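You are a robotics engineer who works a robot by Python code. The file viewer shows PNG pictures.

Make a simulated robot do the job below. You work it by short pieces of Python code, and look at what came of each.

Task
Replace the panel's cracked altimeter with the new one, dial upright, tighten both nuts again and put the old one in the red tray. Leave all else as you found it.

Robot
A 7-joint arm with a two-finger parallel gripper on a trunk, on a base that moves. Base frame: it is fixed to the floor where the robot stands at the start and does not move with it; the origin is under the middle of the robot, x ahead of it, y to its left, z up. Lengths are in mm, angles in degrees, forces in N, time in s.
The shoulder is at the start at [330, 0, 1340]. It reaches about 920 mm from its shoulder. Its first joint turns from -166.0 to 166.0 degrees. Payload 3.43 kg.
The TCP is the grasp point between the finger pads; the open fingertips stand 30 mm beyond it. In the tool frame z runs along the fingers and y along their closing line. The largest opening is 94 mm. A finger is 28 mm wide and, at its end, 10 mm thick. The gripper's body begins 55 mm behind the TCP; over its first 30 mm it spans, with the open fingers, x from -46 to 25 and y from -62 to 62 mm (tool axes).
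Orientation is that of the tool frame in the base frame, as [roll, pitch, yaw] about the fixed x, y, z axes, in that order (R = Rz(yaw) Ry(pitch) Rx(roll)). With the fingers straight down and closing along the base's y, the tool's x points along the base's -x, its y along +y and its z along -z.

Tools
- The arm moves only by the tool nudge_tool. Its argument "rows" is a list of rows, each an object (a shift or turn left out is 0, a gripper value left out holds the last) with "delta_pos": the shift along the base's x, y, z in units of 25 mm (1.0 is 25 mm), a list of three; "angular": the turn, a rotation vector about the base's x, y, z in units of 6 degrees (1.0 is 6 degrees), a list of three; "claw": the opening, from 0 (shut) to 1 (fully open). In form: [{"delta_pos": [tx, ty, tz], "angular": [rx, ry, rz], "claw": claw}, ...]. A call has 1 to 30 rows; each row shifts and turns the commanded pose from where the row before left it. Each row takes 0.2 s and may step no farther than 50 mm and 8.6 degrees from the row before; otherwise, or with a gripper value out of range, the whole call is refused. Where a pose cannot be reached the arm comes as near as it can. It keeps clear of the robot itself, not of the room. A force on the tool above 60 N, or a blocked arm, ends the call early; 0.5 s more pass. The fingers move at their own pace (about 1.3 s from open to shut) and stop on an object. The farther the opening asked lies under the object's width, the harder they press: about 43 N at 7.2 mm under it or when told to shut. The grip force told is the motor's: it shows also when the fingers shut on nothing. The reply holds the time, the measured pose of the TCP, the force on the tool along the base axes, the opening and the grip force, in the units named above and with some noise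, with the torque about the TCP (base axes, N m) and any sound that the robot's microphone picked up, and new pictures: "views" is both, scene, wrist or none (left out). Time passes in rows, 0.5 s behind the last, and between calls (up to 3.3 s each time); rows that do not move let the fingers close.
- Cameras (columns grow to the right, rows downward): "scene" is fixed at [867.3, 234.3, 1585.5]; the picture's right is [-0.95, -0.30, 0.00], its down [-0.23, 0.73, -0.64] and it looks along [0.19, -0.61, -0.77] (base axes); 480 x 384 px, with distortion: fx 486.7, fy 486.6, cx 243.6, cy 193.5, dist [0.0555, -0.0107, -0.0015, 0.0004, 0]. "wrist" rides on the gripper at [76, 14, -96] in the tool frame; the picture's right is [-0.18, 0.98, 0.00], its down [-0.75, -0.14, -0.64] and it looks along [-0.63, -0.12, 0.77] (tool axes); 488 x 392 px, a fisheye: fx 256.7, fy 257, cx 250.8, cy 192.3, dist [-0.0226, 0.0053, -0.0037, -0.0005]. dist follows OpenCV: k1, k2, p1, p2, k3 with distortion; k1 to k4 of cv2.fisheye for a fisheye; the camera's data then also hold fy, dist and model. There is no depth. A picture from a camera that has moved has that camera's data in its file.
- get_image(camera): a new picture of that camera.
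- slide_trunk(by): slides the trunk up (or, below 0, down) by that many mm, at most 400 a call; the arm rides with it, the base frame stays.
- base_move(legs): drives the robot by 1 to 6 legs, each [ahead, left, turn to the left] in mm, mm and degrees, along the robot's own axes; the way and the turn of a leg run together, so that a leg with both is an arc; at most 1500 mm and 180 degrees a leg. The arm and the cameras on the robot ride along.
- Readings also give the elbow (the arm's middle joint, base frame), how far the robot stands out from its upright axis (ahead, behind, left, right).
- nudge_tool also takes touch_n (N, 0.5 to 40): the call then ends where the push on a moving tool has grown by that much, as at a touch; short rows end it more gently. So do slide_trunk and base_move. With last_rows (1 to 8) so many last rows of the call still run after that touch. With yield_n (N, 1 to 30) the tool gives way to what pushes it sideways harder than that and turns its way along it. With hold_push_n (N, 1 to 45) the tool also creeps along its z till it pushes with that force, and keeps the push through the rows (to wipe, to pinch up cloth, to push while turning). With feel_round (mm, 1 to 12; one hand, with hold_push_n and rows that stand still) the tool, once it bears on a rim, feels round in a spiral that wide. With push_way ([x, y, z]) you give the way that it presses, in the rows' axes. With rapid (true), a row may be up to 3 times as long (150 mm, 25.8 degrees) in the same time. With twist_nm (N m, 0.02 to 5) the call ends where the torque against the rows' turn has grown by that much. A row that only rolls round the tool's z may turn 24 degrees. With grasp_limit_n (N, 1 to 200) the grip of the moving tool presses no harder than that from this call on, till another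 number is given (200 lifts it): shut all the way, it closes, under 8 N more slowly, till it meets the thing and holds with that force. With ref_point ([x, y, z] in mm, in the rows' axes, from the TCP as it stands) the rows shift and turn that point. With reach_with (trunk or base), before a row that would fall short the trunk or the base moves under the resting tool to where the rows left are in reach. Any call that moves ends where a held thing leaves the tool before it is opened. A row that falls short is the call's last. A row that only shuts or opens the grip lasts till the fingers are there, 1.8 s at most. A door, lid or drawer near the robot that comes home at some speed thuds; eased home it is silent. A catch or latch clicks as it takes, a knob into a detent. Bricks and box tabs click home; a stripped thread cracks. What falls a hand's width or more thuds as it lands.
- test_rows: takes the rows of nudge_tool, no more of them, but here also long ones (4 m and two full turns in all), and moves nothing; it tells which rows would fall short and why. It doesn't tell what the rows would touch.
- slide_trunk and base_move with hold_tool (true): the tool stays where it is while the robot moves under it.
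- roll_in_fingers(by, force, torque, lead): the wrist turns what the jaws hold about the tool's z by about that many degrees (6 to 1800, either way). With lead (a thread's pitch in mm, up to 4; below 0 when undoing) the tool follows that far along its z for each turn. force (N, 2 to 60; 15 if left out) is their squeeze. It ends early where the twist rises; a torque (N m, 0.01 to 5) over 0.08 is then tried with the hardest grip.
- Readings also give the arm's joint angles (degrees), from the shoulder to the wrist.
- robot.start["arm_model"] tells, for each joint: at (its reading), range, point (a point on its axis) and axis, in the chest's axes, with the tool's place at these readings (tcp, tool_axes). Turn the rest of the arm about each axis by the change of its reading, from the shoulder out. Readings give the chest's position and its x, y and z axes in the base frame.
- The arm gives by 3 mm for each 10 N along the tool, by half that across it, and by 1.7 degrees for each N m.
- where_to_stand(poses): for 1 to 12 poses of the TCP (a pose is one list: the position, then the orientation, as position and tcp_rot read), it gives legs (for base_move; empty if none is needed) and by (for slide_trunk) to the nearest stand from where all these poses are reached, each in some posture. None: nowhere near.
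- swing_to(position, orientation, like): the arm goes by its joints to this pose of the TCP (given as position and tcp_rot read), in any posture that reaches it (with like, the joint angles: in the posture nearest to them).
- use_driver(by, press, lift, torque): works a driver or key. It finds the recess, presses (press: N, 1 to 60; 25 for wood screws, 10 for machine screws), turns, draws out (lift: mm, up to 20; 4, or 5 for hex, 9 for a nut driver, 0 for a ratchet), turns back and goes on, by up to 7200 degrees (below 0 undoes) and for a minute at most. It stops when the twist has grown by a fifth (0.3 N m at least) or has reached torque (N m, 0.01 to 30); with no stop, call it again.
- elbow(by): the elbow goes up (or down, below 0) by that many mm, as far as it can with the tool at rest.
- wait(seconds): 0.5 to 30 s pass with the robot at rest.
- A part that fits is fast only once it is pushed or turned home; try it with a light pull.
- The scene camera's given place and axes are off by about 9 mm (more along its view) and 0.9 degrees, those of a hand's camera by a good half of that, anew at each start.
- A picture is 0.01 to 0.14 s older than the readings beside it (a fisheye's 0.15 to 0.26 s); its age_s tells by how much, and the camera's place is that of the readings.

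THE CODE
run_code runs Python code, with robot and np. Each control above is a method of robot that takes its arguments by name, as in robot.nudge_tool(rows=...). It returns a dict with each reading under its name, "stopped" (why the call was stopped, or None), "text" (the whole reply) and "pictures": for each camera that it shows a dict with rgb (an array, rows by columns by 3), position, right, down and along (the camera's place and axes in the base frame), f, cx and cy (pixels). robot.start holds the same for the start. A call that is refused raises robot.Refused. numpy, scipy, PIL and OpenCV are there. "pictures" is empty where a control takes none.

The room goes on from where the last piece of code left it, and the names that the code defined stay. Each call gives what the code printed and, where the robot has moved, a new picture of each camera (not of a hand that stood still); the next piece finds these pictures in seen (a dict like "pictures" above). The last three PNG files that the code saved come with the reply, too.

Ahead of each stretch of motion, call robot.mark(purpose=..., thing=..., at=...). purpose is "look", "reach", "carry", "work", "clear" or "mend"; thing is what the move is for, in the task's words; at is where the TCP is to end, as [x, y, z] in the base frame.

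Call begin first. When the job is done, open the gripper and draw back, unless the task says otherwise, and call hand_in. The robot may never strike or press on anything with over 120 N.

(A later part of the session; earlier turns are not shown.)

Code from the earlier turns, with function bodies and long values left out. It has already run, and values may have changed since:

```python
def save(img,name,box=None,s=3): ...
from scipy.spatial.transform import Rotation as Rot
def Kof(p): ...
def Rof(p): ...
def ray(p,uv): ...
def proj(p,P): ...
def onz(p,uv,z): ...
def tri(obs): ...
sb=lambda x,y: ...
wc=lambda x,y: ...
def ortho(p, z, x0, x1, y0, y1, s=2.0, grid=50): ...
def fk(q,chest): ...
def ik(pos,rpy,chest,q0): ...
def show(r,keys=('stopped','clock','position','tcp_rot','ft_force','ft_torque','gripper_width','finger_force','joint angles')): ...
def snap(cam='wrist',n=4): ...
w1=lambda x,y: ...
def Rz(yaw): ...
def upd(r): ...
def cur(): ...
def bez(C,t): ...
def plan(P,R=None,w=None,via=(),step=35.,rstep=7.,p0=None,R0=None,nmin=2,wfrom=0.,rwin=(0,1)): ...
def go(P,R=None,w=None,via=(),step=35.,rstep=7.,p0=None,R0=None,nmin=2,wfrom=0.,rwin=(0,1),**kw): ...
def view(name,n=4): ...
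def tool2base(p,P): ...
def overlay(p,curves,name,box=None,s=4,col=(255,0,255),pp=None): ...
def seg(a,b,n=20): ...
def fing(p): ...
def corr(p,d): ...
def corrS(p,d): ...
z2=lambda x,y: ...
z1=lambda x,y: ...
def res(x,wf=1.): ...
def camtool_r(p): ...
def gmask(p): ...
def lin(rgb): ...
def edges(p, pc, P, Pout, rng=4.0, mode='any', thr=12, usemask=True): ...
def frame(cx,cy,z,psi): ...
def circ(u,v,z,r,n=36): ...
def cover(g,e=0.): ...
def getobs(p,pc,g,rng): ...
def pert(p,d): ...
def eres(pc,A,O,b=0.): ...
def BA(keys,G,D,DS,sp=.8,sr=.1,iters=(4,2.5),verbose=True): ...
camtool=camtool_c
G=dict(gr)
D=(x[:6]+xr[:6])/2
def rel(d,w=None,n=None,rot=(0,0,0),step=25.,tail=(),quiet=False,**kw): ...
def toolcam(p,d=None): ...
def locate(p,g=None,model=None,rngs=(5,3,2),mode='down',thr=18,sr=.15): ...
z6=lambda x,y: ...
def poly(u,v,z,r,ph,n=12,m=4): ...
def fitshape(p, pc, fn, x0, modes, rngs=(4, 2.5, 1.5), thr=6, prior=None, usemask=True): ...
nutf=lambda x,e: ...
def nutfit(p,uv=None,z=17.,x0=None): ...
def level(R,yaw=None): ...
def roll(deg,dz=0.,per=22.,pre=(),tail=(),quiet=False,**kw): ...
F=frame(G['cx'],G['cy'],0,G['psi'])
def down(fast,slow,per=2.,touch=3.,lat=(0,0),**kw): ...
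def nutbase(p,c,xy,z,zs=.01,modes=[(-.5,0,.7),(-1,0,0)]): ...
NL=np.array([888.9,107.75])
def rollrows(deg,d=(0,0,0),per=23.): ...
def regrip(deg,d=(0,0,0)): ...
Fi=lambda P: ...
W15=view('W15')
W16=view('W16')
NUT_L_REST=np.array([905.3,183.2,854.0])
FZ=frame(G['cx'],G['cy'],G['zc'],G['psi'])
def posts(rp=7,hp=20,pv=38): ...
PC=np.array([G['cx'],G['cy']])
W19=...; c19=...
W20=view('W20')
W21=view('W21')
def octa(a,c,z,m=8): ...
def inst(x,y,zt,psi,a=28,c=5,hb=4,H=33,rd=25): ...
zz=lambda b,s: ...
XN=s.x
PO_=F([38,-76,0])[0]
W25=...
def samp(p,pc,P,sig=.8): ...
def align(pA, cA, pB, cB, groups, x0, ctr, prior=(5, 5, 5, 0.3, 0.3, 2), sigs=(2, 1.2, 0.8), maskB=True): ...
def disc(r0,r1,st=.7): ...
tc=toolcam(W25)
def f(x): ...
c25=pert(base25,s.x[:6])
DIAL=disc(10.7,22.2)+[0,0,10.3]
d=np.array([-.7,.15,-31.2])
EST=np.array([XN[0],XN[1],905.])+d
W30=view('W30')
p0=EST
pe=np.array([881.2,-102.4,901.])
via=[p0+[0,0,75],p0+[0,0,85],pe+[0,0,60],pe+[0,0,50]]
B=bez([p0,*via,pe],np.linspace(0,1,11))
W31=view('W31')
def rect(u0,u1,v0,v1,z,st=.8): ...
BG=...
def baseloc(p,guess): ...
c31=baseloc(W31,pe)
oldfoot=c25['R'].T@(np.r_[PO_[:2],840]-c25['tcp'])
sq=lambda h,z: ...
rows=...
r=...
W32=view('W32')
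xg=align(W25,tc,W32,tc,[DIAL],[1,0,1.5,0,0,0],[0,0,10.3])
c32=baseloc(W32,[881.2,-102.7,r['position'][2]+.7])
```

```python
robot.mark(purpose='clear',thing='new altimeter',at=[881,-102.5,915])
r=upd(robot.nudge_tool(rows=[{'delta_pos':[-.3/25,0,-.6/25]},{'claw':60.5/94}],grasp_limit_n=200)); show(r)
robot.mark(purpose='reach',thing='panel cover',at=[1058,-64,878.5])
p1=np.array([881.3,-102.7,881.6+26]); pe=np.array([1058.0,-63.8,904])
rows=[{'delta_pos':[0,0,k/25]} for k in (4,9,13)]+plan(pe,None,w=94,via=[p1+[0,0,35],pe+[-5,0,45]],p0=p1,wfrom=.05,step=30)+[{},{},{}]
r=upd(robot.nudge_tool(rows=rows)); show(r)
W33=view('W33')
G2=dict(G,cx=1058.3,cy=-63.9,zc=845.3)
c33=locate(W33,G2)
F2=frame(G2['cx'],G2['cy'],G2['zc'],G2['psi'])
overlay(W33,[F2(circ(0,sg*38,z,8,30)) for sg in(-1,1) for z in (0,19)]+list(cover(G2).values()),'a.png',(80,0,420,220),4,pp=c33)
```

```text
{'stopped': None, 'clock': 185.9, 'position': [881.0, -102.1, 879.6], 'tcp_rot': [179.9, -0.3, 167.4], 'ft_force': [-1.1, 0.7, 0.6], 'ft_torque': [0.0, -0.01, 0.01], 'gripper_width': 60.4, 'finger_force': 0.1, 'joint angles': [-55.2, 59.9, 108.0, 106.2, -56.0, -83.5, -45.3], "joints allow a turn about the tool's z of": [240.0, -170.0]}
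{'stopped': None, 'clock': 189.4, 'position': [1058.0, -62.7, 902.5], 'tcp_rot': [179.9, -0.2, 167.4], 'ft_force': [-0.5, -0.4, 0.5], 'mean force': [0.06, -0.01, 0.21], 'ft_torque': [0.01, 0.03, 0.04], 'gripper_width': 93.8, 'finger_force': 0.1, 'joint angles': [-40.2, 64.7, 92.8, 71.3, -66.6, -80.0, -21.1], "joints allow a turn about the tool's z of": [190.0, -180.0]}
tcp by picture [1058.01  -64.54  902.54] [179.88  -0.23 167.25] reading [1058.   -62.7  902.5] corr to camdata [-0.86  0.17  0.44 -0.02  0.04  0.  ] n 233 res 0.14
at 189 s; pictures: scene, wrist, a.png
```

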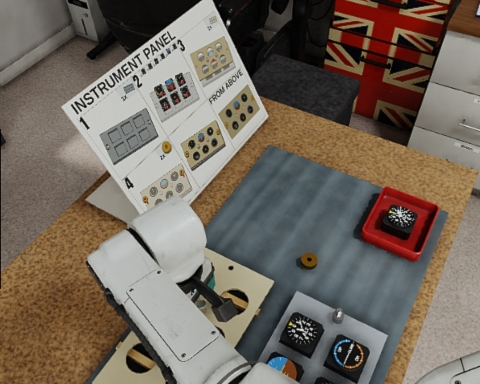

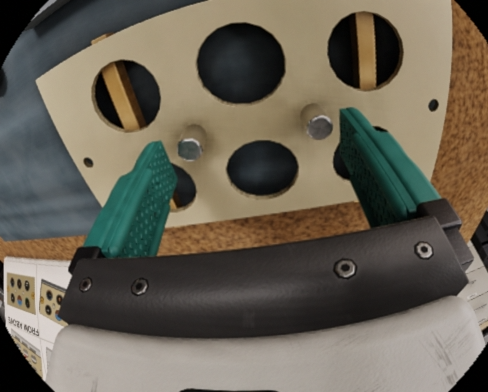

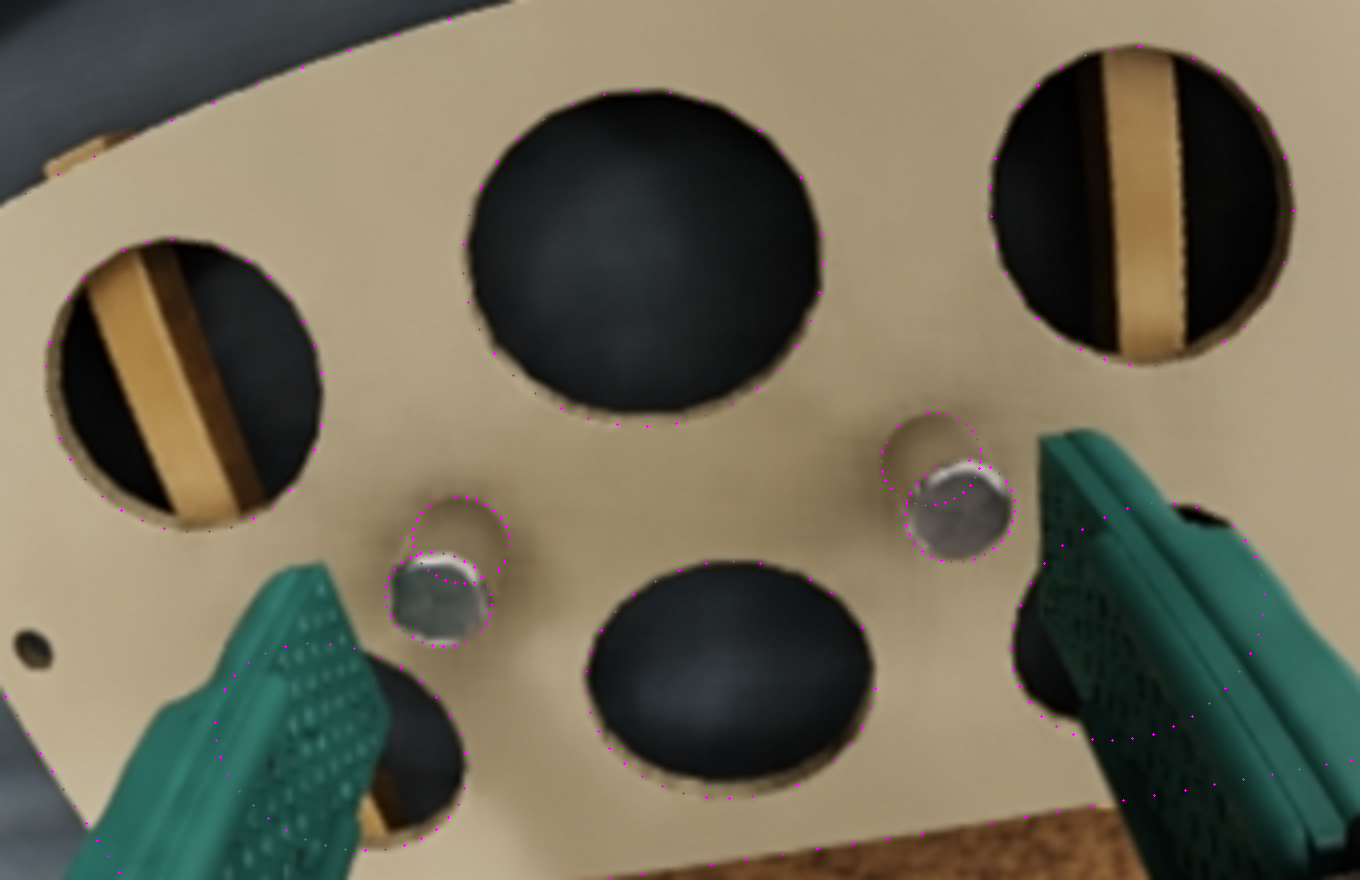

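```python
tip=tool2base(c33,[0,0,25])[0]
d=np.r_[np.array([G2['cx'],G2['cy']])-tip[:2],G2['zc']+33-c33['tcp'][2]]; print(d)
rows=[dict(delta_pos=[d[0]/25,d[1]/25,-3/25],angular=[0,0,.1/6])]+[dict(delta_pos=[0,0,(d[2]+3)/6/25])]*6
r=upd(robot.nudge_tool(rows=rows+[{}],touch_n=5)); show(r)
if not r['stopped']:
    r=upd(robot.nudge_tool(rows=[{'claw':0},{},{},{}])); show(r)
    W34=view('W34'); c34=locate(W34,G2)
    # cover in the hand against the first grip
    toT=lambda P:(P-c19['tcp'])@c19['R']
    ring=lambda u,v,r0,r1:toT(FZ(disc(r0,r1,.6)+[u,v,0]))
    CG=[ring(-38,0,23,29),ring(-38,76,23,29),ring(-38,-76,23,29),ring(38,0,22,29),ring(0,131,0,8),ring(0,-131,0,8),toT(rect(-70,30,-149,-141,G['zc'])),toT(rect(-84,-76,-140,-95,G['zc']))]
    ctrT=toT(FZ([0,0,0]))[0]
    xc=align(W21,tc,W34,tc,CG,np.zeros(6),ctrT,prior=(3,3,3,1,1,1))
    xc0=align(W21,tc,W20,tc,CG,np.zeros(6),ctrT,prior=(3,3,3,1,1,1))
```

```text
[  0.4   0.6 -24.2]
{'stopped': None, 'clock': 191.3, 'position': [1058.7, -64.0, 878.0], 'tcp_rot': [179.9, -0.3, 167.3], 'ft_force': [-0.1, 0.7, -0.1], 'ft_torque': [-0.01, -0.01, 0.01], 'gripper_width': 93.8, 'finger_force': 0.0, 'joint angles': [-39.4, 62.7, 93.0, 68.2, -65.3, -78.0, -19.5], "joints allow a turn about the tool's z of": [190.0, -160.0]}
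{'stopped': None, 'clock': 192.7, 'position': [1059.4, -62.9, 878.7], 'tcp_rot': [179.9, -0.3, 167.3], 'ft_force': [-0.7, 0.4, -0.4], 'mean force': [0.0, -0.01, -0.05], 'ft_torque': [-0.01, -0.01, 0.0], 'gripper_width': 90.5, 'finger_force': 43.2, 'joint angles': [-39.4, 62.7, 93.0, 68.1, -65.2, -77.9, -19.4], "joints allow a turn about the tool's z of": [190.0, -160.0]}
tcp by picture [1058.88  -64.13  878.  ] [179.91  -0.26 167.25] reading [1059.4  -62.9  878.7] corr to camdata [-1.25 -0.17  0.    0.    0.05 -0.01] n 225 res 0.13
align [ 0.72 -0.05 -0.39  0.36 -0.51  0.02] rms 0.08 [2726, 2726, 2726, 3118, 553, 553, 1250, 570]
align [ 0.04  0.11  0.26 -0.02  0.11 -0.04] rms 0.261 [2726, 2726, 2726, 3118, 553, 553, 1250, 570]
at 193 s; pictures: scene, wrist
```

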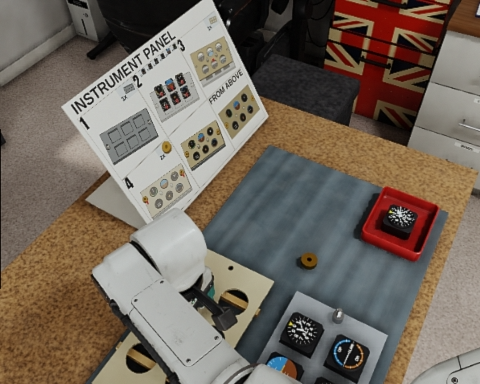

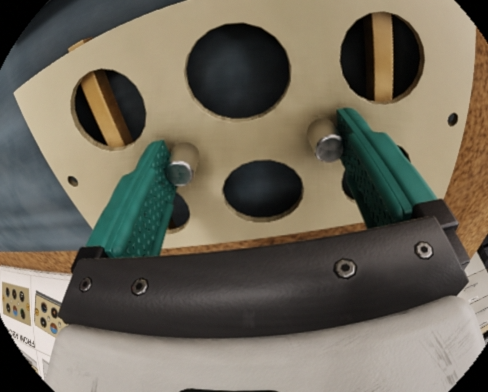

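```python
robot.mark(purpose='carry',thing='panel cover',at=[860.7,-20.1,901.3])
p0=c34['tcp']; sh=np.r_[PC-[G2['cx'],G2['cy']],0]; pe=p0+sh; pe[2]=926.5
via=[p0+[0,0,60],p0+sh*.05+[0,0,70],p0+sh*.9+[0,0,75]]
B=bez([p0,*via,pe],np.linspace(0,1,11)); print(np.c_[Fi(B)[:,0],B[:,2]].T)
r=upd(robot.nudge_tool(rows=plan(pe,None,via=via,p0=p0,step=25)+[{},{},{}])); show(r)
W35=view('W35')
xc=align(W20,tc,W35,tc,CG,[.7,0,-.5,.3,-.5,0],ctrT,prior=(3,3,3,1,1,1))
c20=pert(c19,np.r_[0,0,27.6,0,0,0])
toT2=lambda P:(P-c20['tcp'])@c20['R']
def thru(P,u,v):
    # keep what is seen through the hole at (u,v) of the lifted cover
    o=c20['position']; z=G['zc']+27.6-2; Q=o+(P-o)*((z-o[2])/(P[:,2]-o[2]))[:,None]
    return P[np.linalg.norm(Fi(Q)[:,:2]-[u,v],axis=1)<19.5]
IG=[toT2(thru(F(disc(0,22.5,.7)+[u,v,870.4]),u,v)) for u,v in((-38,0),(-38,76),(-38,-76),(38,0))]
ctrB=toT2(FZ([0,0,0]))[0]
xb=align(W20,tc,W35,tc,IG,[.7,0,-2.5,.3,-.5,0],ctrB,prior=(3,3,3,1,1,1))
def mv(P,x,c): return (P-c)@Rot.from_rotvec(x[3:],degrees=True).as_matrix().T+c+x[:3]
def imv(P,x,c): return (P-c-x[:3])@Rot.from_rotvec(x[3:],degrees=True).as_matrix()+c
H=FZ([[0,-131,0],[0,131,0],[80,0,0],[-80,0,0]])
with np.printoptions(precision=2): print(Fi(tool2base(c20,imv(mv(toT(H),xc,ctrT),xb,ctrB))))
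save(W35['rgb'],'a.png',None,3)
```

```text
[[203.6 202.4 197.  185.5 166.8 141.4 110.6  77.   44.1  16.7   0.6]
 [878.  899.2 915.3 927.3 935.7 941.  943.6 943.6 940.9 935.3 926.5]]
{'stopped': None, 'clock': 196.4, 'position': [860.6, -18.6, 926.9], 'tcp_rot': [179.9, -0.3, 167.3], 'ft_force': [-0.7, 0.5, -2.5], 'mean force': [0.02, -0.1, -2.07], 'ft_torque': [-0.02, -0.03, 0.02], 'gripper_width': 90.5, 'finger_force': 42.9, 'joint angles': [-69.8, 65.8, 108.1, 115.0, -60.6, -85.5, -37.7], "joints allow a turn about the tool's z of": [120.0, -160.0]}
align [ 0.7  -0.07 -0.37  0.33 -0.5   0.02] rms 0.153 [2726, 2726, 2726, 3118, 553, 553, 1250, 570]
align [-0.63 -0.18 -0.06  0.38 -0.4   0.  ] rms 0.095 [2775, 2107, 1732, 1504]
[[  -1.19 -131.07  896.38]
 [  -1.09  130.93  896.62]
 [  78.86   -0.1   896.64]
 [ -81.14   -0.04  896.36]]
at 196 s; pictures: scene, wrist, a.png
```

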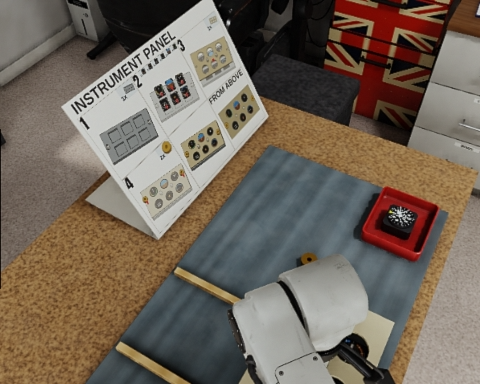

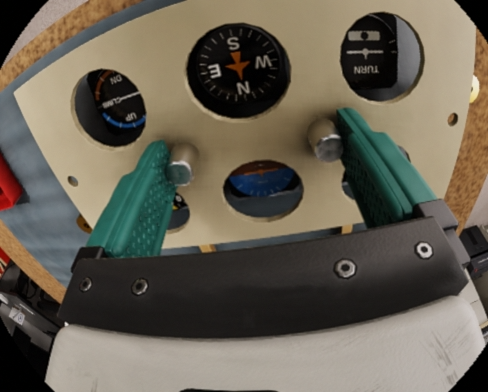

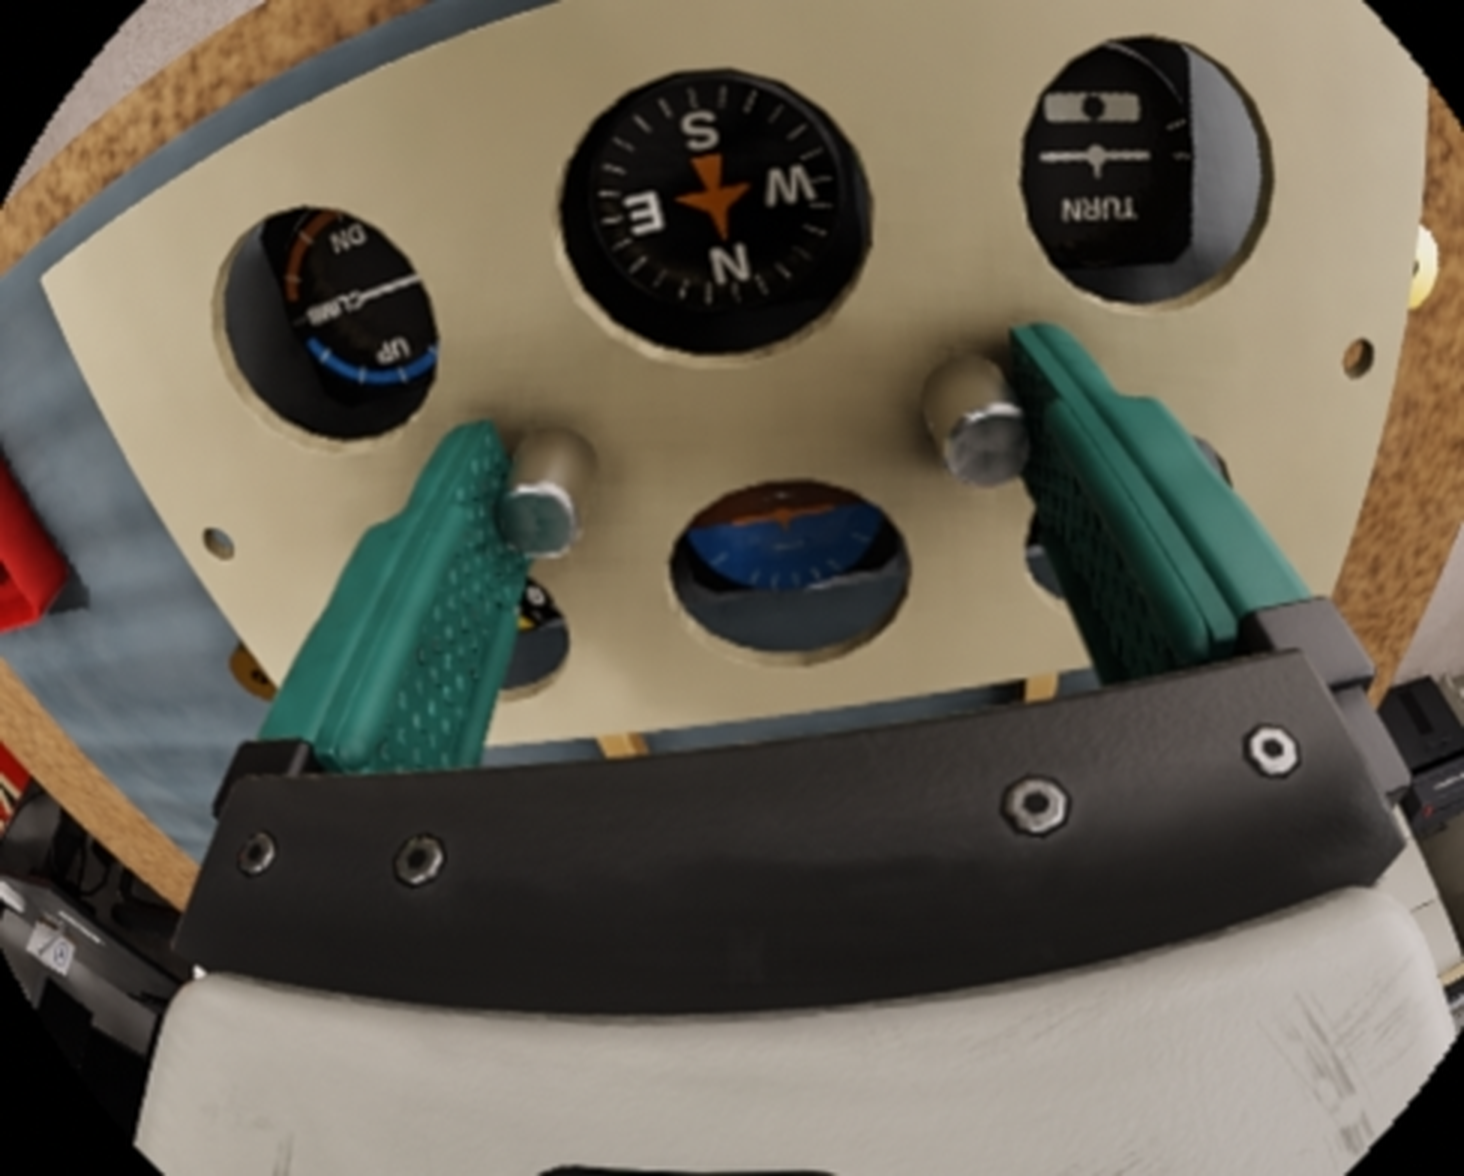

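```python
IG2=[toT(thru(F(disc(0,22.5,.7)+[u,v,870.4]),u,v)) for u,v in((-38,0),(-38,76),(-38,-76),(38,0))]
def covererr(p,z0):
    xc=align(W20,tc,p,tc,CG,[.7,0,-.5,.3,-.5,0],ctrT,prior=(3,3,3,1,1,1))
    xb=align(W19,tc,p,tc,IG2,[0,0,z0,.3,-.5,0],ctrT,prior=(3,3,3,1,1,1))
    E=Fi(tool2base(c19,imv(mv(toT(H),xc,ctrT),xb,ctrT)))
    with np.printoptions(precision=2): print(E)
    return E
covererr(W20,27); E=covererr(W35,27)
```

```text
align [ 0.  0. -0.  0. -0.  0.] rms 0.005 [2726, 2726, 2726, 3118, 553, 553, 1250, 570]
align [ 0.41 -0.56 26.07 -0.15 -1.8   0.01] rms 0.356 [2775, 2107, 1732, 1504]
[[   1.1  -130.26  894.96]
 [   1.11  131.74  894.3 ]
 [  81.07    0.73  892.12]
 [ -78.86    0.75  897.13]]
align [ 0.7  -0.07 -0.37  0.33 -0.5   0.02] rms 0.153 [2726, 2726, 2726, 3118, 553, 553, 1250, 570]
align [-0.2  -0.74 26.05  0.22 -2.06 -0.  ] rms 0.351 [2775, 2107, 1732, 1504]
[[  -0.14 -130.32  895.24]
 [  -0.02  131.68  894.8 ]
 [  79.89    0.64  892.85]
 [ -80.05    0.72  897.19]]
at 196 s; pictures: none, as the robot has not moved
```

```python
for z0 in (26,28):
    xb=align(W19,tc,W20,tc,IG2,[0,0,z0,0,0,0],ctrT,prior=(3,3,3,.02,.02,.05),sigs=(3,2,1.2))
    with np.printoptions(precision=2): print(Fi(tool2base(c19,imv(toT(H),xb,ctrT)))[:2])
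for k in range(4):
    xb=align(W19,tc,W20,tc,IG2[k:k+1],[0,0,27.5,0,0,0],ctrT,prior=(3,3,.02,.02,.02,.05),sigs=(3,2,1.2))
ims=[ortho(dict(c,rgb=p['rgb']),870.4,770,930,-130,100,4,0) for p,c in ((W19,c19),(W20,c20))]
save(np.vstack(ims),'a.png',None,1)
```

```text
align [ 0.45 -0.59 27.25 -0.    0.    0.02] rms 0.369 [2775, 2107, 1732, 1504]
[[   0.37 -130.29  895.83]
 [   0.27  131.71  895.83]]
align [ 0.45 -0.59 27.26 -0.    0.    0.02] rms 0.369 [2775, 2107, 1732, 1504]
[[   0.37 -130.29  895.84]
 [   0.27  131.71  895.83]]
align [ 0.39 -0.59 27.5   0.    0.   -0.  ] rms 0.24 [2775]
align [ 0.37 -0.39 27.5  -0.    0.    0.  ] rms 0.268 [2107]
align [ 0.34 -0.66 27.5   0.   -0.    0.  ] rms 0.314 [1732]
align [-14.08 -12.43  27.5    0.    -0.     0.  ] rms 0.532 [1504]
at 196 s; pictures: a.png
```

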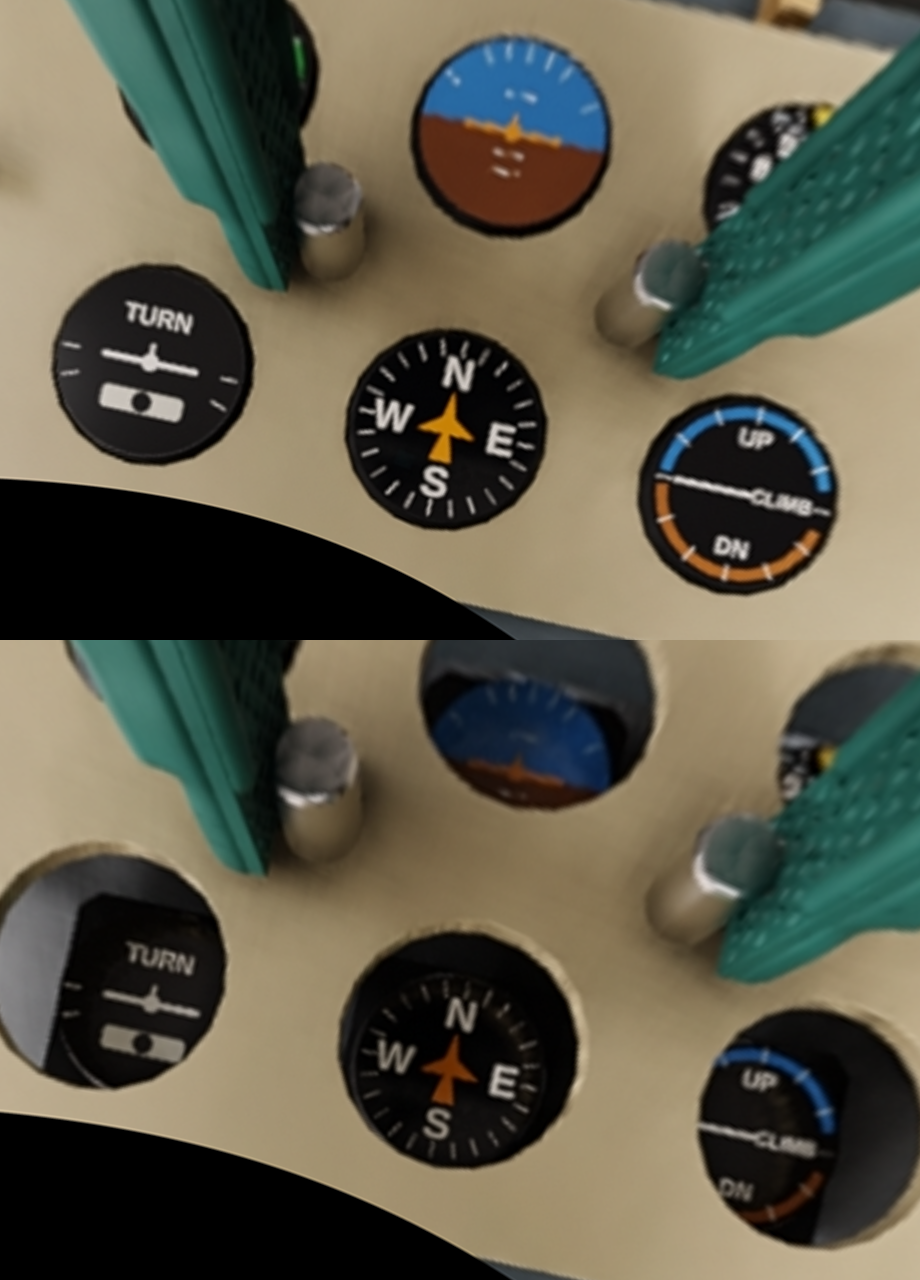

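```python
dl=F([.6,-.35,0])[0]-F([0,0,0])[0]
rows=[dict(delta_pos=[dl[0]/25,dl[1]/25,-3/25])]+[dict(delta_pos=[0,0,-3/25])]+[dict(delta_pos=[0,0,-2/25])]*13
r=upd(robot.nudge_tool(rows=rows+[{},{}],touch_n=8)); show(r)
r=upd(robot.wait(seconds=.5)); show(r)
W36=view('W36'); print(camtool(W36)[0])
xc=align(W19,tc,W36,tc,CG,[.7,0,-.5,.3,-.5,0],ctrT,prior=(3,3,3,1,1,1))
xb=align(W19,tc,W36,tc,IG2,[.7,0,r['position'][2]-900.5,.3,-.5,0],ctrT,prior=(3,3,3,.3,.3,.3))
with np.printoptions(precision=2): print(Fi(tool2base(c19,imv(mv(toT(H),xc,ctrT),xb,ctrT))))
save(W36['rgb'],'a.png',None,3)
```

```text
{'stopped': "stopped in row 15: the force on the tool changed by as much as was asked; the commanded pose now lies on the row's line, as far along as the tool got", 'clock': 200.0, 'position': [860.3, -19.3, 899.9], 'tcp_rot': [179.9, -0.3, 167.3], 'ft_force': [0.3, -0.2, -1.2], 'ft_torque': [-0.01, -0.01, -0.01], 'gripper_width': 90.5, 'finger_force': 43.1, 'joint angles': [-69.9, 63.8, 110.4, 112.2, -58.0, -83.2, -36.4], "joints allow a turn about the tool's z of": [140.0, -170.0], 'stopped in row 15': "the force on the tool changed by as much as was asked; the commanded pose now lies on the row's line, as far along as the tool got"}
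{'stopped': None, 'clock': 200.5, 'position': [860.3, -19.4, 899.9], 'tcp_rot': [179.9, -0.3, 167.3], 'ft_force': [0.0, 0.5, -1.7], 'mean force': [-0.28, 0.17, -1.92], 'ft_torque': [0.01, 0.01, -0.01], 'gripper_width': 90.5, 'finger_force': 42.8, 'joint angles': [-69.9, 63.8, 110.4, 112.2, -58.0, -83.2, -36.4]}
[860.8 -19.1 899.7]
align [ 0.76 -0.1  -0.43  0.34 -0.5   0.05] rms 0.155 [2726, 2726, 2726, 3118, 553, 553, 1250, 570]
align [ 0.83 -0.55 -0.4   0.35 -0.55  0.  ] rms 0.096 [2775, 2107, 1732, 1504]
[[  -0.04 -130.55  868.58]
 [   0.18  131.45  868.63]
 [  80.07    0.38  868.53]
 [ -79.93    0.51  868.67]]
at 200 s; pictures: scene, wrist, a.png
```

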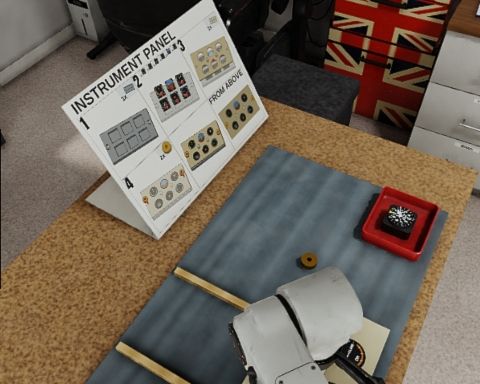

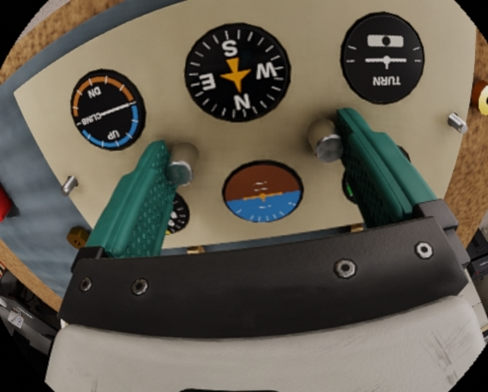

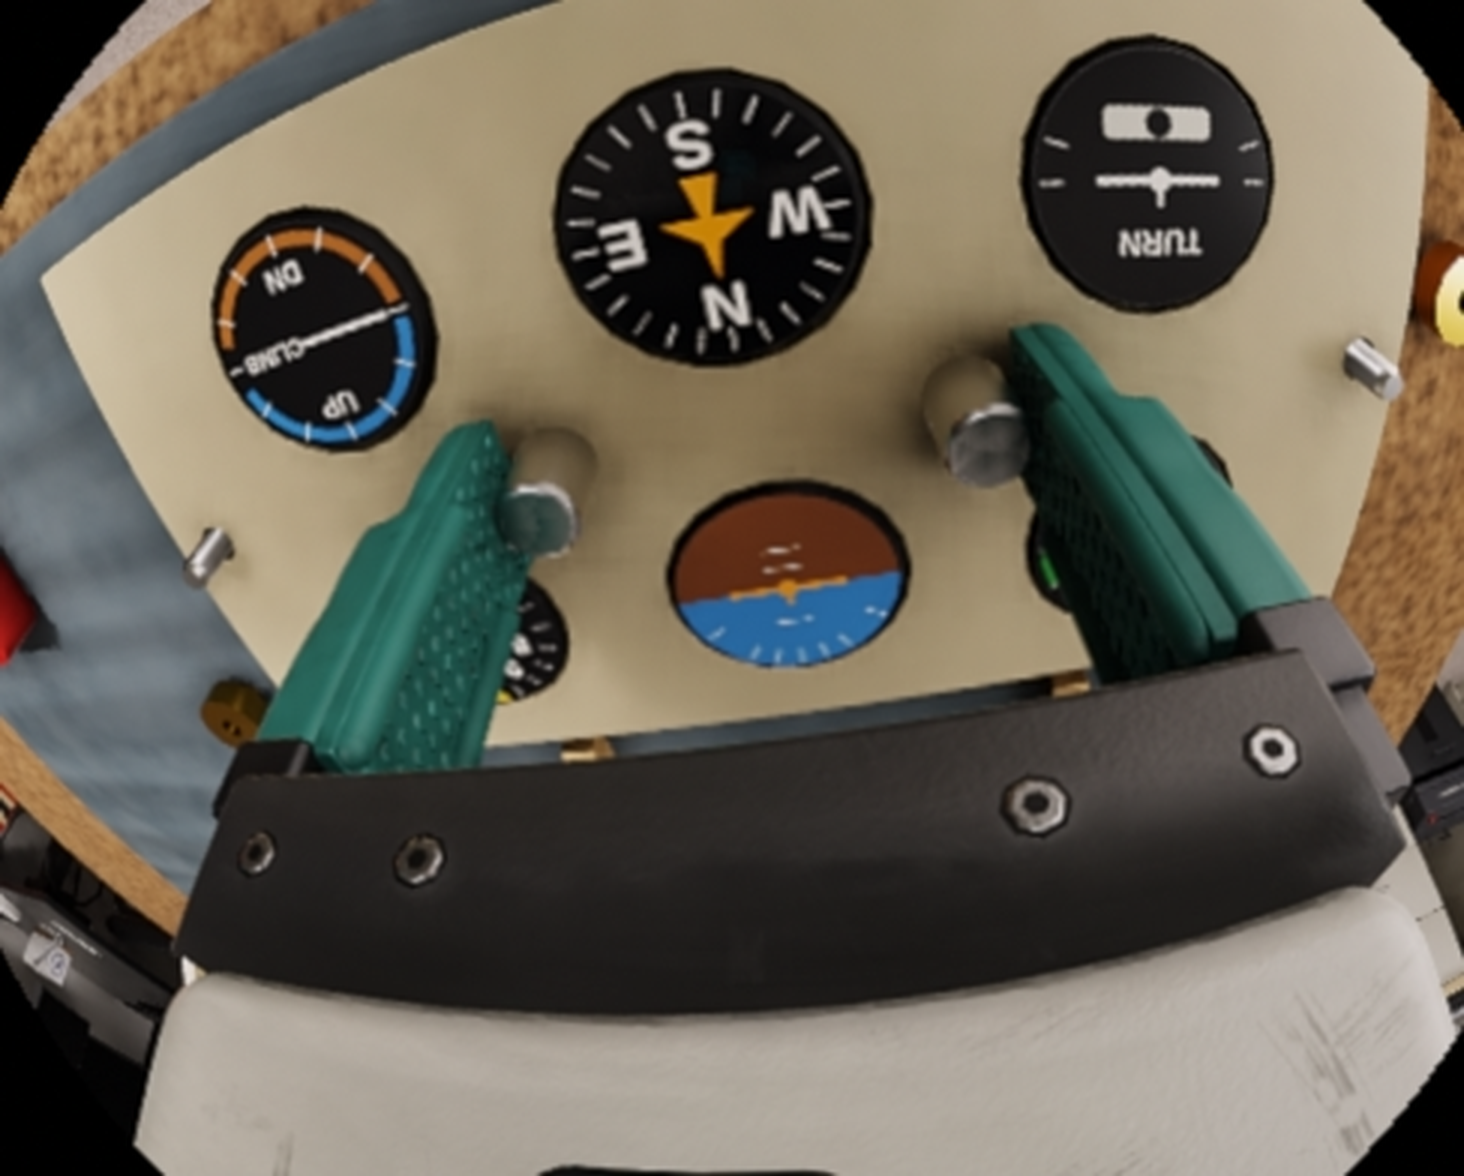

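```python
robot.mark(purpose='clear',thing='panel cover',at=[860.5,-20,930])
r=upd(robot.nudge_tool(rows=[{'delta_pos':[-.1/25,-.35/25,-.6/25]},{'claw':1.0}])); show(r)
robot.mark(purpose='reach',thing='left nut',at=NUT_L_REST.tolist())
p1=np.array([860.5,-19.9,900.6+27]); pe=NUT_L_REST+[0,0,25]
via=[p1+[0,0,30],[pe[0]-3,pe[1]-10,955],[pe[0],pe[1],945]]
print(Fi(bez([p1,*via,pe],np.linspace(0,1,11))).T)
rows=[{'delta_pos':[0,0,k/25]} for k in (4,10,13)]+plan(pe,Rz(240),w=42,via=via,p0=p1,wfrom=.08,step=32,rstep=8.4)+[{},{},{}]
r=upd(robot.nudge_tool(rows=rows)); show(r)
W37=view('W37'); c37=corr(W37,D); print(c37['tcp']); c37=pert(c37,np.r_[pe-c37['tcp'],0,0,0])
xl=nutbase(W37,c37,NUT_L_REST,837.1,modes=[(-.3,-.6,.6),(-1,0,0)])
overlay(W37,[poly(*xl[:3],15.14,xl[3]),circ(*xl[:3],4.15)],'a.png',(190,80,320,190),8,pp=c37)
```

```text
{'stopped': None, 'clock': 201.2, 'position': [860.5, -19.3, 899.6], 'tcp_rot': [179.9, -0.3, 167.3], 'ft_force': [-0.3, -0.5, -0.5], 'ft_torque': [-0.02, -0.02, -0.03], 'gripper_width': 93.8, 'finger_force': 0.1, 'joint angles': [-69.9, 63.7, 110.4, 112.1, -58.0, -83.2, -36.3], "joints allow a turn about the tool's z of": [140.0, -170.0]}
[[  0.3   0.3   0.2   0.   -0.1  -0.2  -0.2  -0.2  -0.1  -0.1  -0. ]
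 [  0.1  10.4  36.1  69.7 105.6 139.1 167.2 187.9 200.8 206.8 208. ]
 [927.6 937.7 944.5 948.1 948.9 946.7 941.4 932.6 919.8 902.2 879. ]]
{'stopped': None, 'clock': 205.1, 'position': [904.3, 182.9, 877.0], 'tcp_rot': [180.0, 0.3, -119.9], 'ft_force': [0.5, 0.1, 0.2], 'mean force': [-0.02, 0.29, -0.03], 'ft_torque': [0.02, -0.02, -0.01], 'gripper_width': 42.3, 'finger_force': 0.1, 'joint angles': [-85.7, 58.6, 98.4, 89.8, -58.1, -82.6, -68.5], "joints allow a turn about the tool's z of": [250.0, -140.0]}
[905.5 182.  877.3]
fit [905.43 183.7  837.1  -11.93] n [60, 24] res 0.21
fit [905.47 183.69 837.1   14.96] n [60, 24] res 0.13
fit [905.47 183.69 837.1   15.2 ] n [60, 24] res 0.13
at 205 s; pictures: scene, wrist, a.png
```

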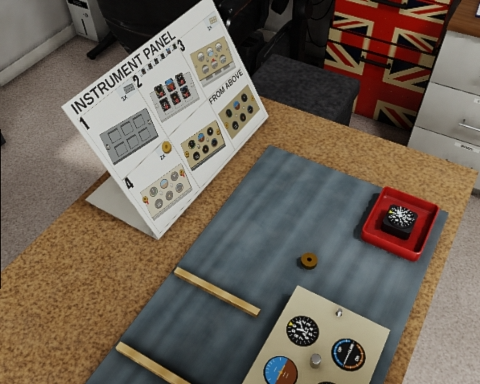

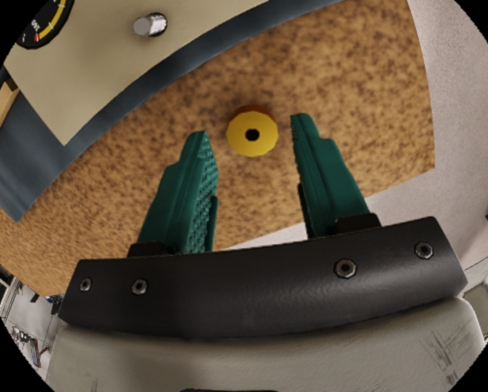

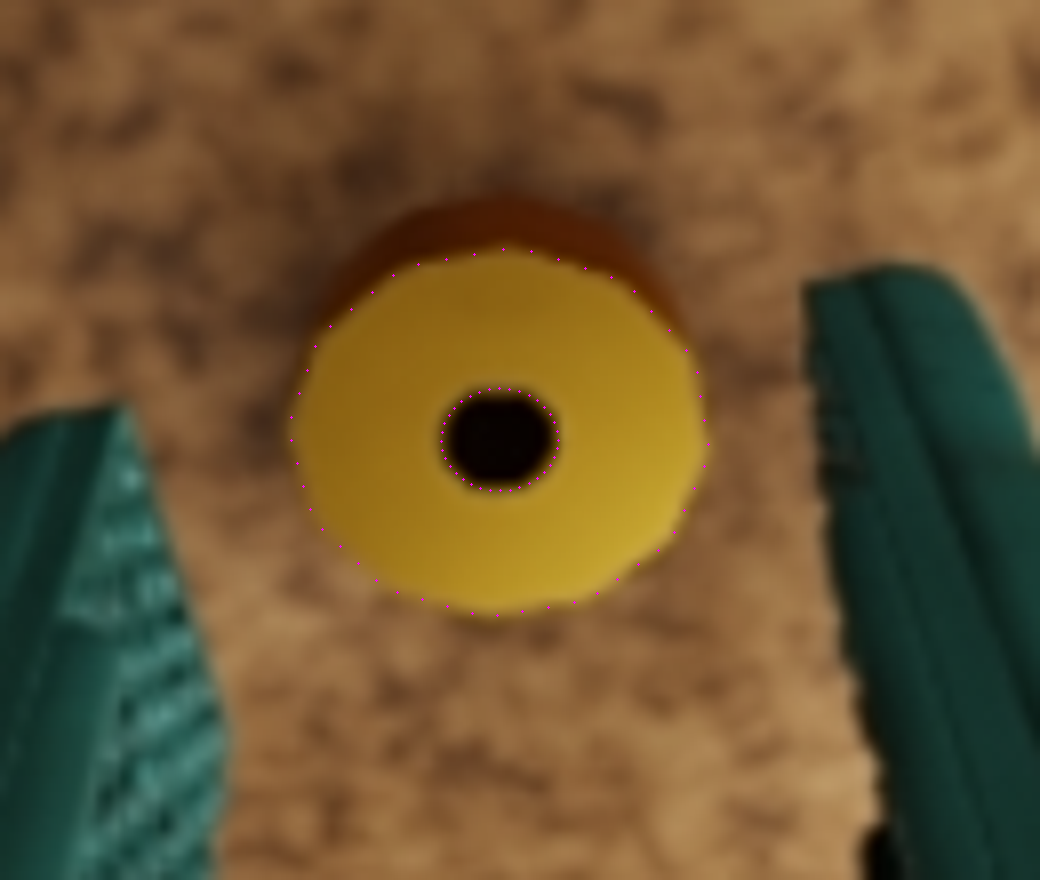

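```python
r=rel([-.2,0,-24.3],w=37,n=4,tail=[{},{'claw':0},{},{}])
W38=view('W38'); print(camtool(W38)[0])
NG=[disc(0,7,.3)+[0,0,17]]
xn=align(W16,tc,W38,tc,NG,np.zeros(6),[0,0,17],prior=(3,3,.01,.01,.01,.01)); nutfit(W38); nutfit(W16)
align(W15,tc,W38,tc,NG,np.zeros(6),[0,0,17],prior=(3,3,.01,.01,.01,.01))
if abs(xn[0])<1.0 and 27.5<r['gripper_width']<29.5:
    robot.mark(purpose='carry',thing='left nut',at=[NL[0],NL[1],907])
    pe=np.r_[NL,923.5]; p0=NUT_L_REST
    via=[p0+[0,0,75],p0+[0,0,90],pe+[0,5,25]]
    print(Fi(bez([p0,*via,pe],np.linspace(0,1,11))).T)
    r=upd(robot.nudge_tool(rows=plan(pe,Rz(303),via=via,p0=p0,step=25,rstep=8.4,rwin=(.08,1))+[{},{},{}])); show(r)
    W39=view('W39'); c39=locate(W39,rngs=(3,2,1.5)); nutfit(W39); save(W39['rgb'],'a.png',(150,40,350,220),6)
```

```text
{'stopped': None, 'clock': 207.3, 'position': [904.0, 183.8, 853.1], 'tcp_rot': [-180.0, 0.3, -120.0], 'ft_force': [-0.2, 0.3, 0.5], 'mean force': [-0.22, 0.28, -0.2], 'ft_torque': [0.0, 0.0, 0.01], 'gripper_width': 28.0, 'finger_force': 43.1, 'joint angles': [-85.4, 56.6, 99.2, 86.8, -56.4, -80.4, -67.0], "joints allow a turn about the tool's z of": [250.0, -140.0]}
[905.4 182.5 851.8]
align [-0.42 -0.05 -0.   -0.    0.   -0.  ] rms 0.046 [1703]
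fit [-0.1  -0.06 17.8 ] n [27, 24] res 0.17
fit [ 0.23 -0.09 18.02] n [29, 24] res 0.26
align [-0.54 -0.15  0.   -0.    0.   -0.  ] rms 0.208 [1703]
[[ -0.   -0.   -0.   -0.1  -0.1  -0.2  -0.2  -0.2  -0.2   0.    0.3]
 [208.  207.8 206.1 201.9 194.9 185.1 173.  159.7 146.8 136.3 130.8]
 [854.  880.6 901.1 916.4 927.3 934.5 938.3 939.1 936.9 931.8 923.5]]
{'stopped': None, 'clock': 210.6, 'position': [888.9, 107.3, 923.2], 'tcp_rot': [-179.9, -0.1, -56.8], 'ft_force': [-0.7, 0.1, -0.7], 'mean force': [-0.22, -0.04, -0.95], 'ft_torque': [0.03, -0.02, 0.0], 'gripper_width': 28.0, 'finger_force': 42.9, 'joint angles': [-87.2, 47.8, 89.9, 105.5, -49.0, -100.3, -137.5], "joints allow a turn about the tool's z of": [250.0, -50.0]}
tcp by picture [888.36 106.95 923.94] [-179.8    -0.08  -56.81] reading [888.9 107.3 923.2] corr to camdata [-1.02 -0.98  1.85  0.04  0.01 -0.08] n 118 res 0.12
fit [-0.47 -0.05 18.25] n [31, 24] res 0.15
at 211 s; pictures: scene, wrist, a.png
```

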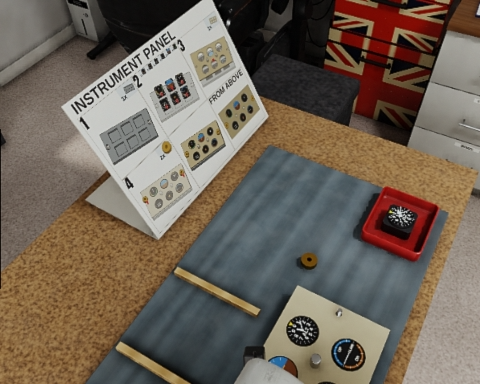

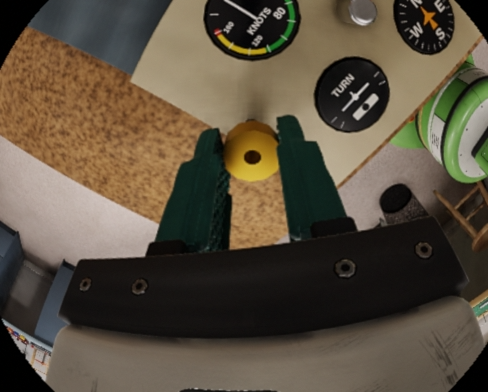

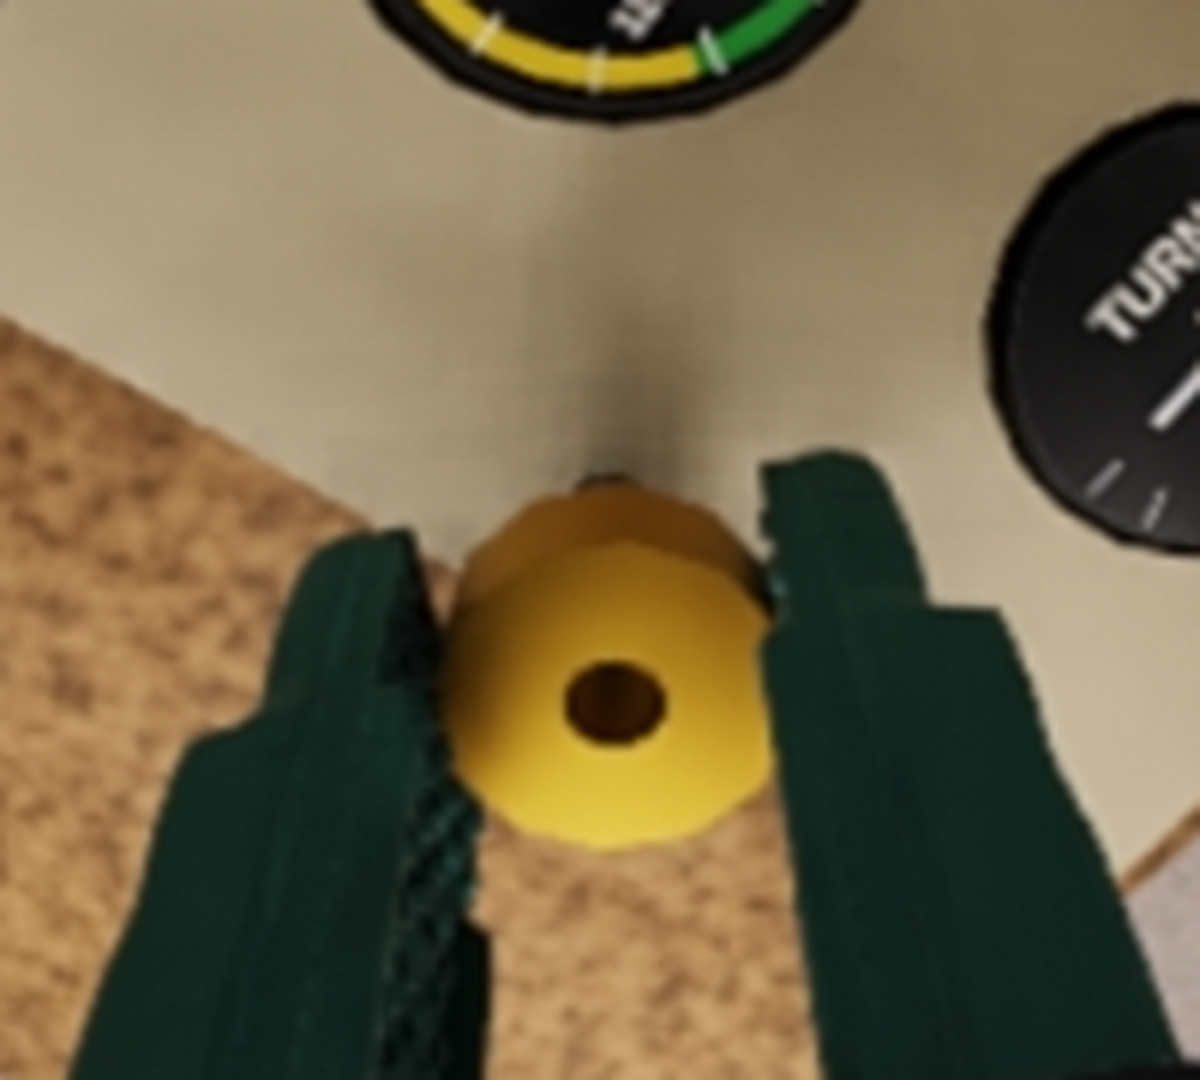

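```python
r=down(4,18,per=2,touch=4,lat=(.5,.4))
r=upd(robot.wait(seconds=.5)); show(r)
W40=view('W40'); c40=locate(W40,rngs=(3,2,1.5)); nutfit(W40)
```

```text
{'stopped': "stopped in row 9: the force on the tool changed by as much as was asked; the commanded pose now lies on the row's line, as far along as the tool got", 'clock': 213.0, 'position': [889.3, 107.5, 906.9], 'tcp_rot': [-179.9, 0.0, -56.8], 'ft_force': [-1.1, -0.1, -1.5], 'ft_torque': [0.04, 0.04, 0.0], 'gripper_width': 28.0, 'finger_force': 43.0, 'joint angles': [-87.6, 47.3, 91.5, 103.8, -48.0, -98.2, -136.8], "joints allow a turn about the tool's z of": [270.0, -60.0], 'stopped in row 9': "the force on the tool changed by as much as was asked; the commanded pose now lies on the row's line, as far along as the tool got"}
{'stopped': None, 'clock': 213.5, 'position': [889.3, 107.5, 906.9], 'tcp_rot': [-179.9, 0.0, -56.8], 'ft_force': [-1.2, -0.9, -1.8], 'mean force': [-0.74, -0.39, -1.97], 'ft_torque': [0.03, 0.06, -0.01], 'gripper_width': 28.0, 'finger_force': 42.8, 'joint angles': [-87.6, 47.3, 91.5, 103.8, -48.0, -98.2, -136.8]}
tcp by picture [888.29 107.54 907.56] [-179.83   -0.06  -56.94] reading [889.3 107.5 906.9] corr to camdata [-1.06  1.52  1.3   0.12 -0.08  0.02] n 98 res 0.15
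fit [-0.79 -0.12 18.84] n [37, 24] res 0.25
at 213 s; pictures: scene, wrist
```

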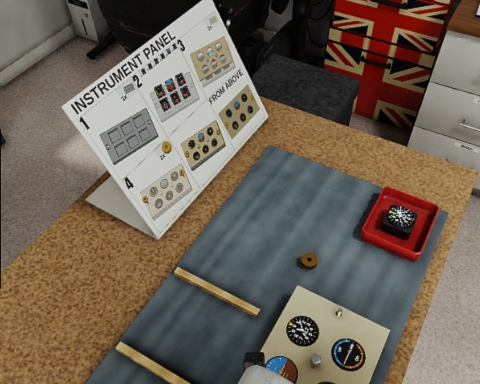

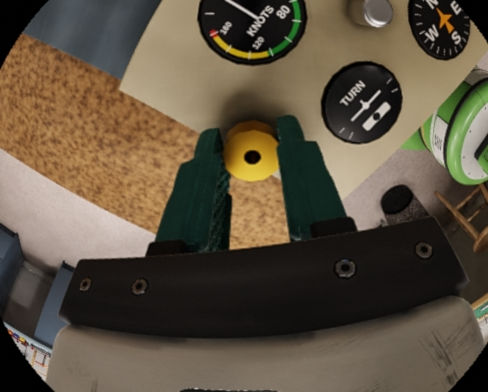

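```python
robot.mark(purpose='work',thing='left nut',at=[NL[0],NL[1],901.4])
r=roll(-270,-270/360*1.25,per=23,pre=[{'delta_pos':[0,0,-1.6/25]}],tail=[{},{},{}],twist_nm=.15)
W41=view('W41'); c41=locate(W41,rngs=(3,2,1.5)); nutfit(W41)
```

```text
{'stopped': None, 'clock': 216.9, 'position': [888.5, 108.0, 905.2], 'tcp_rot': [-179.9, -0.1, 32.8], 'ft_force': [-3.2, -1.7, 4.2], 'mean force': [-3.43, -1.21, 4.74], 'ft_torque': [-0.03, 0.04, 0.05], 'gripper_width': 28.0, 'finger_force': 43.2, 'joint angles': [-71.9, 83.7, 121.9, 100.8, -76.2, -60.3, 112.9], "joints allow a turn about the tool's z of": [0.0, -330.0]}
tcp by picture [888.4  106.93 905.92] [-179.84   -0.02   32.95] reading [888.5 108.  905.2] corr to camdata [-4.34  0.23  0.52  0.15  0.07  0.16] n 144 res 0.11
fit [-1.14 -0.2  19.45] n [16, 24] res 0.11
at 217 s; pictures: scene, wrist
```

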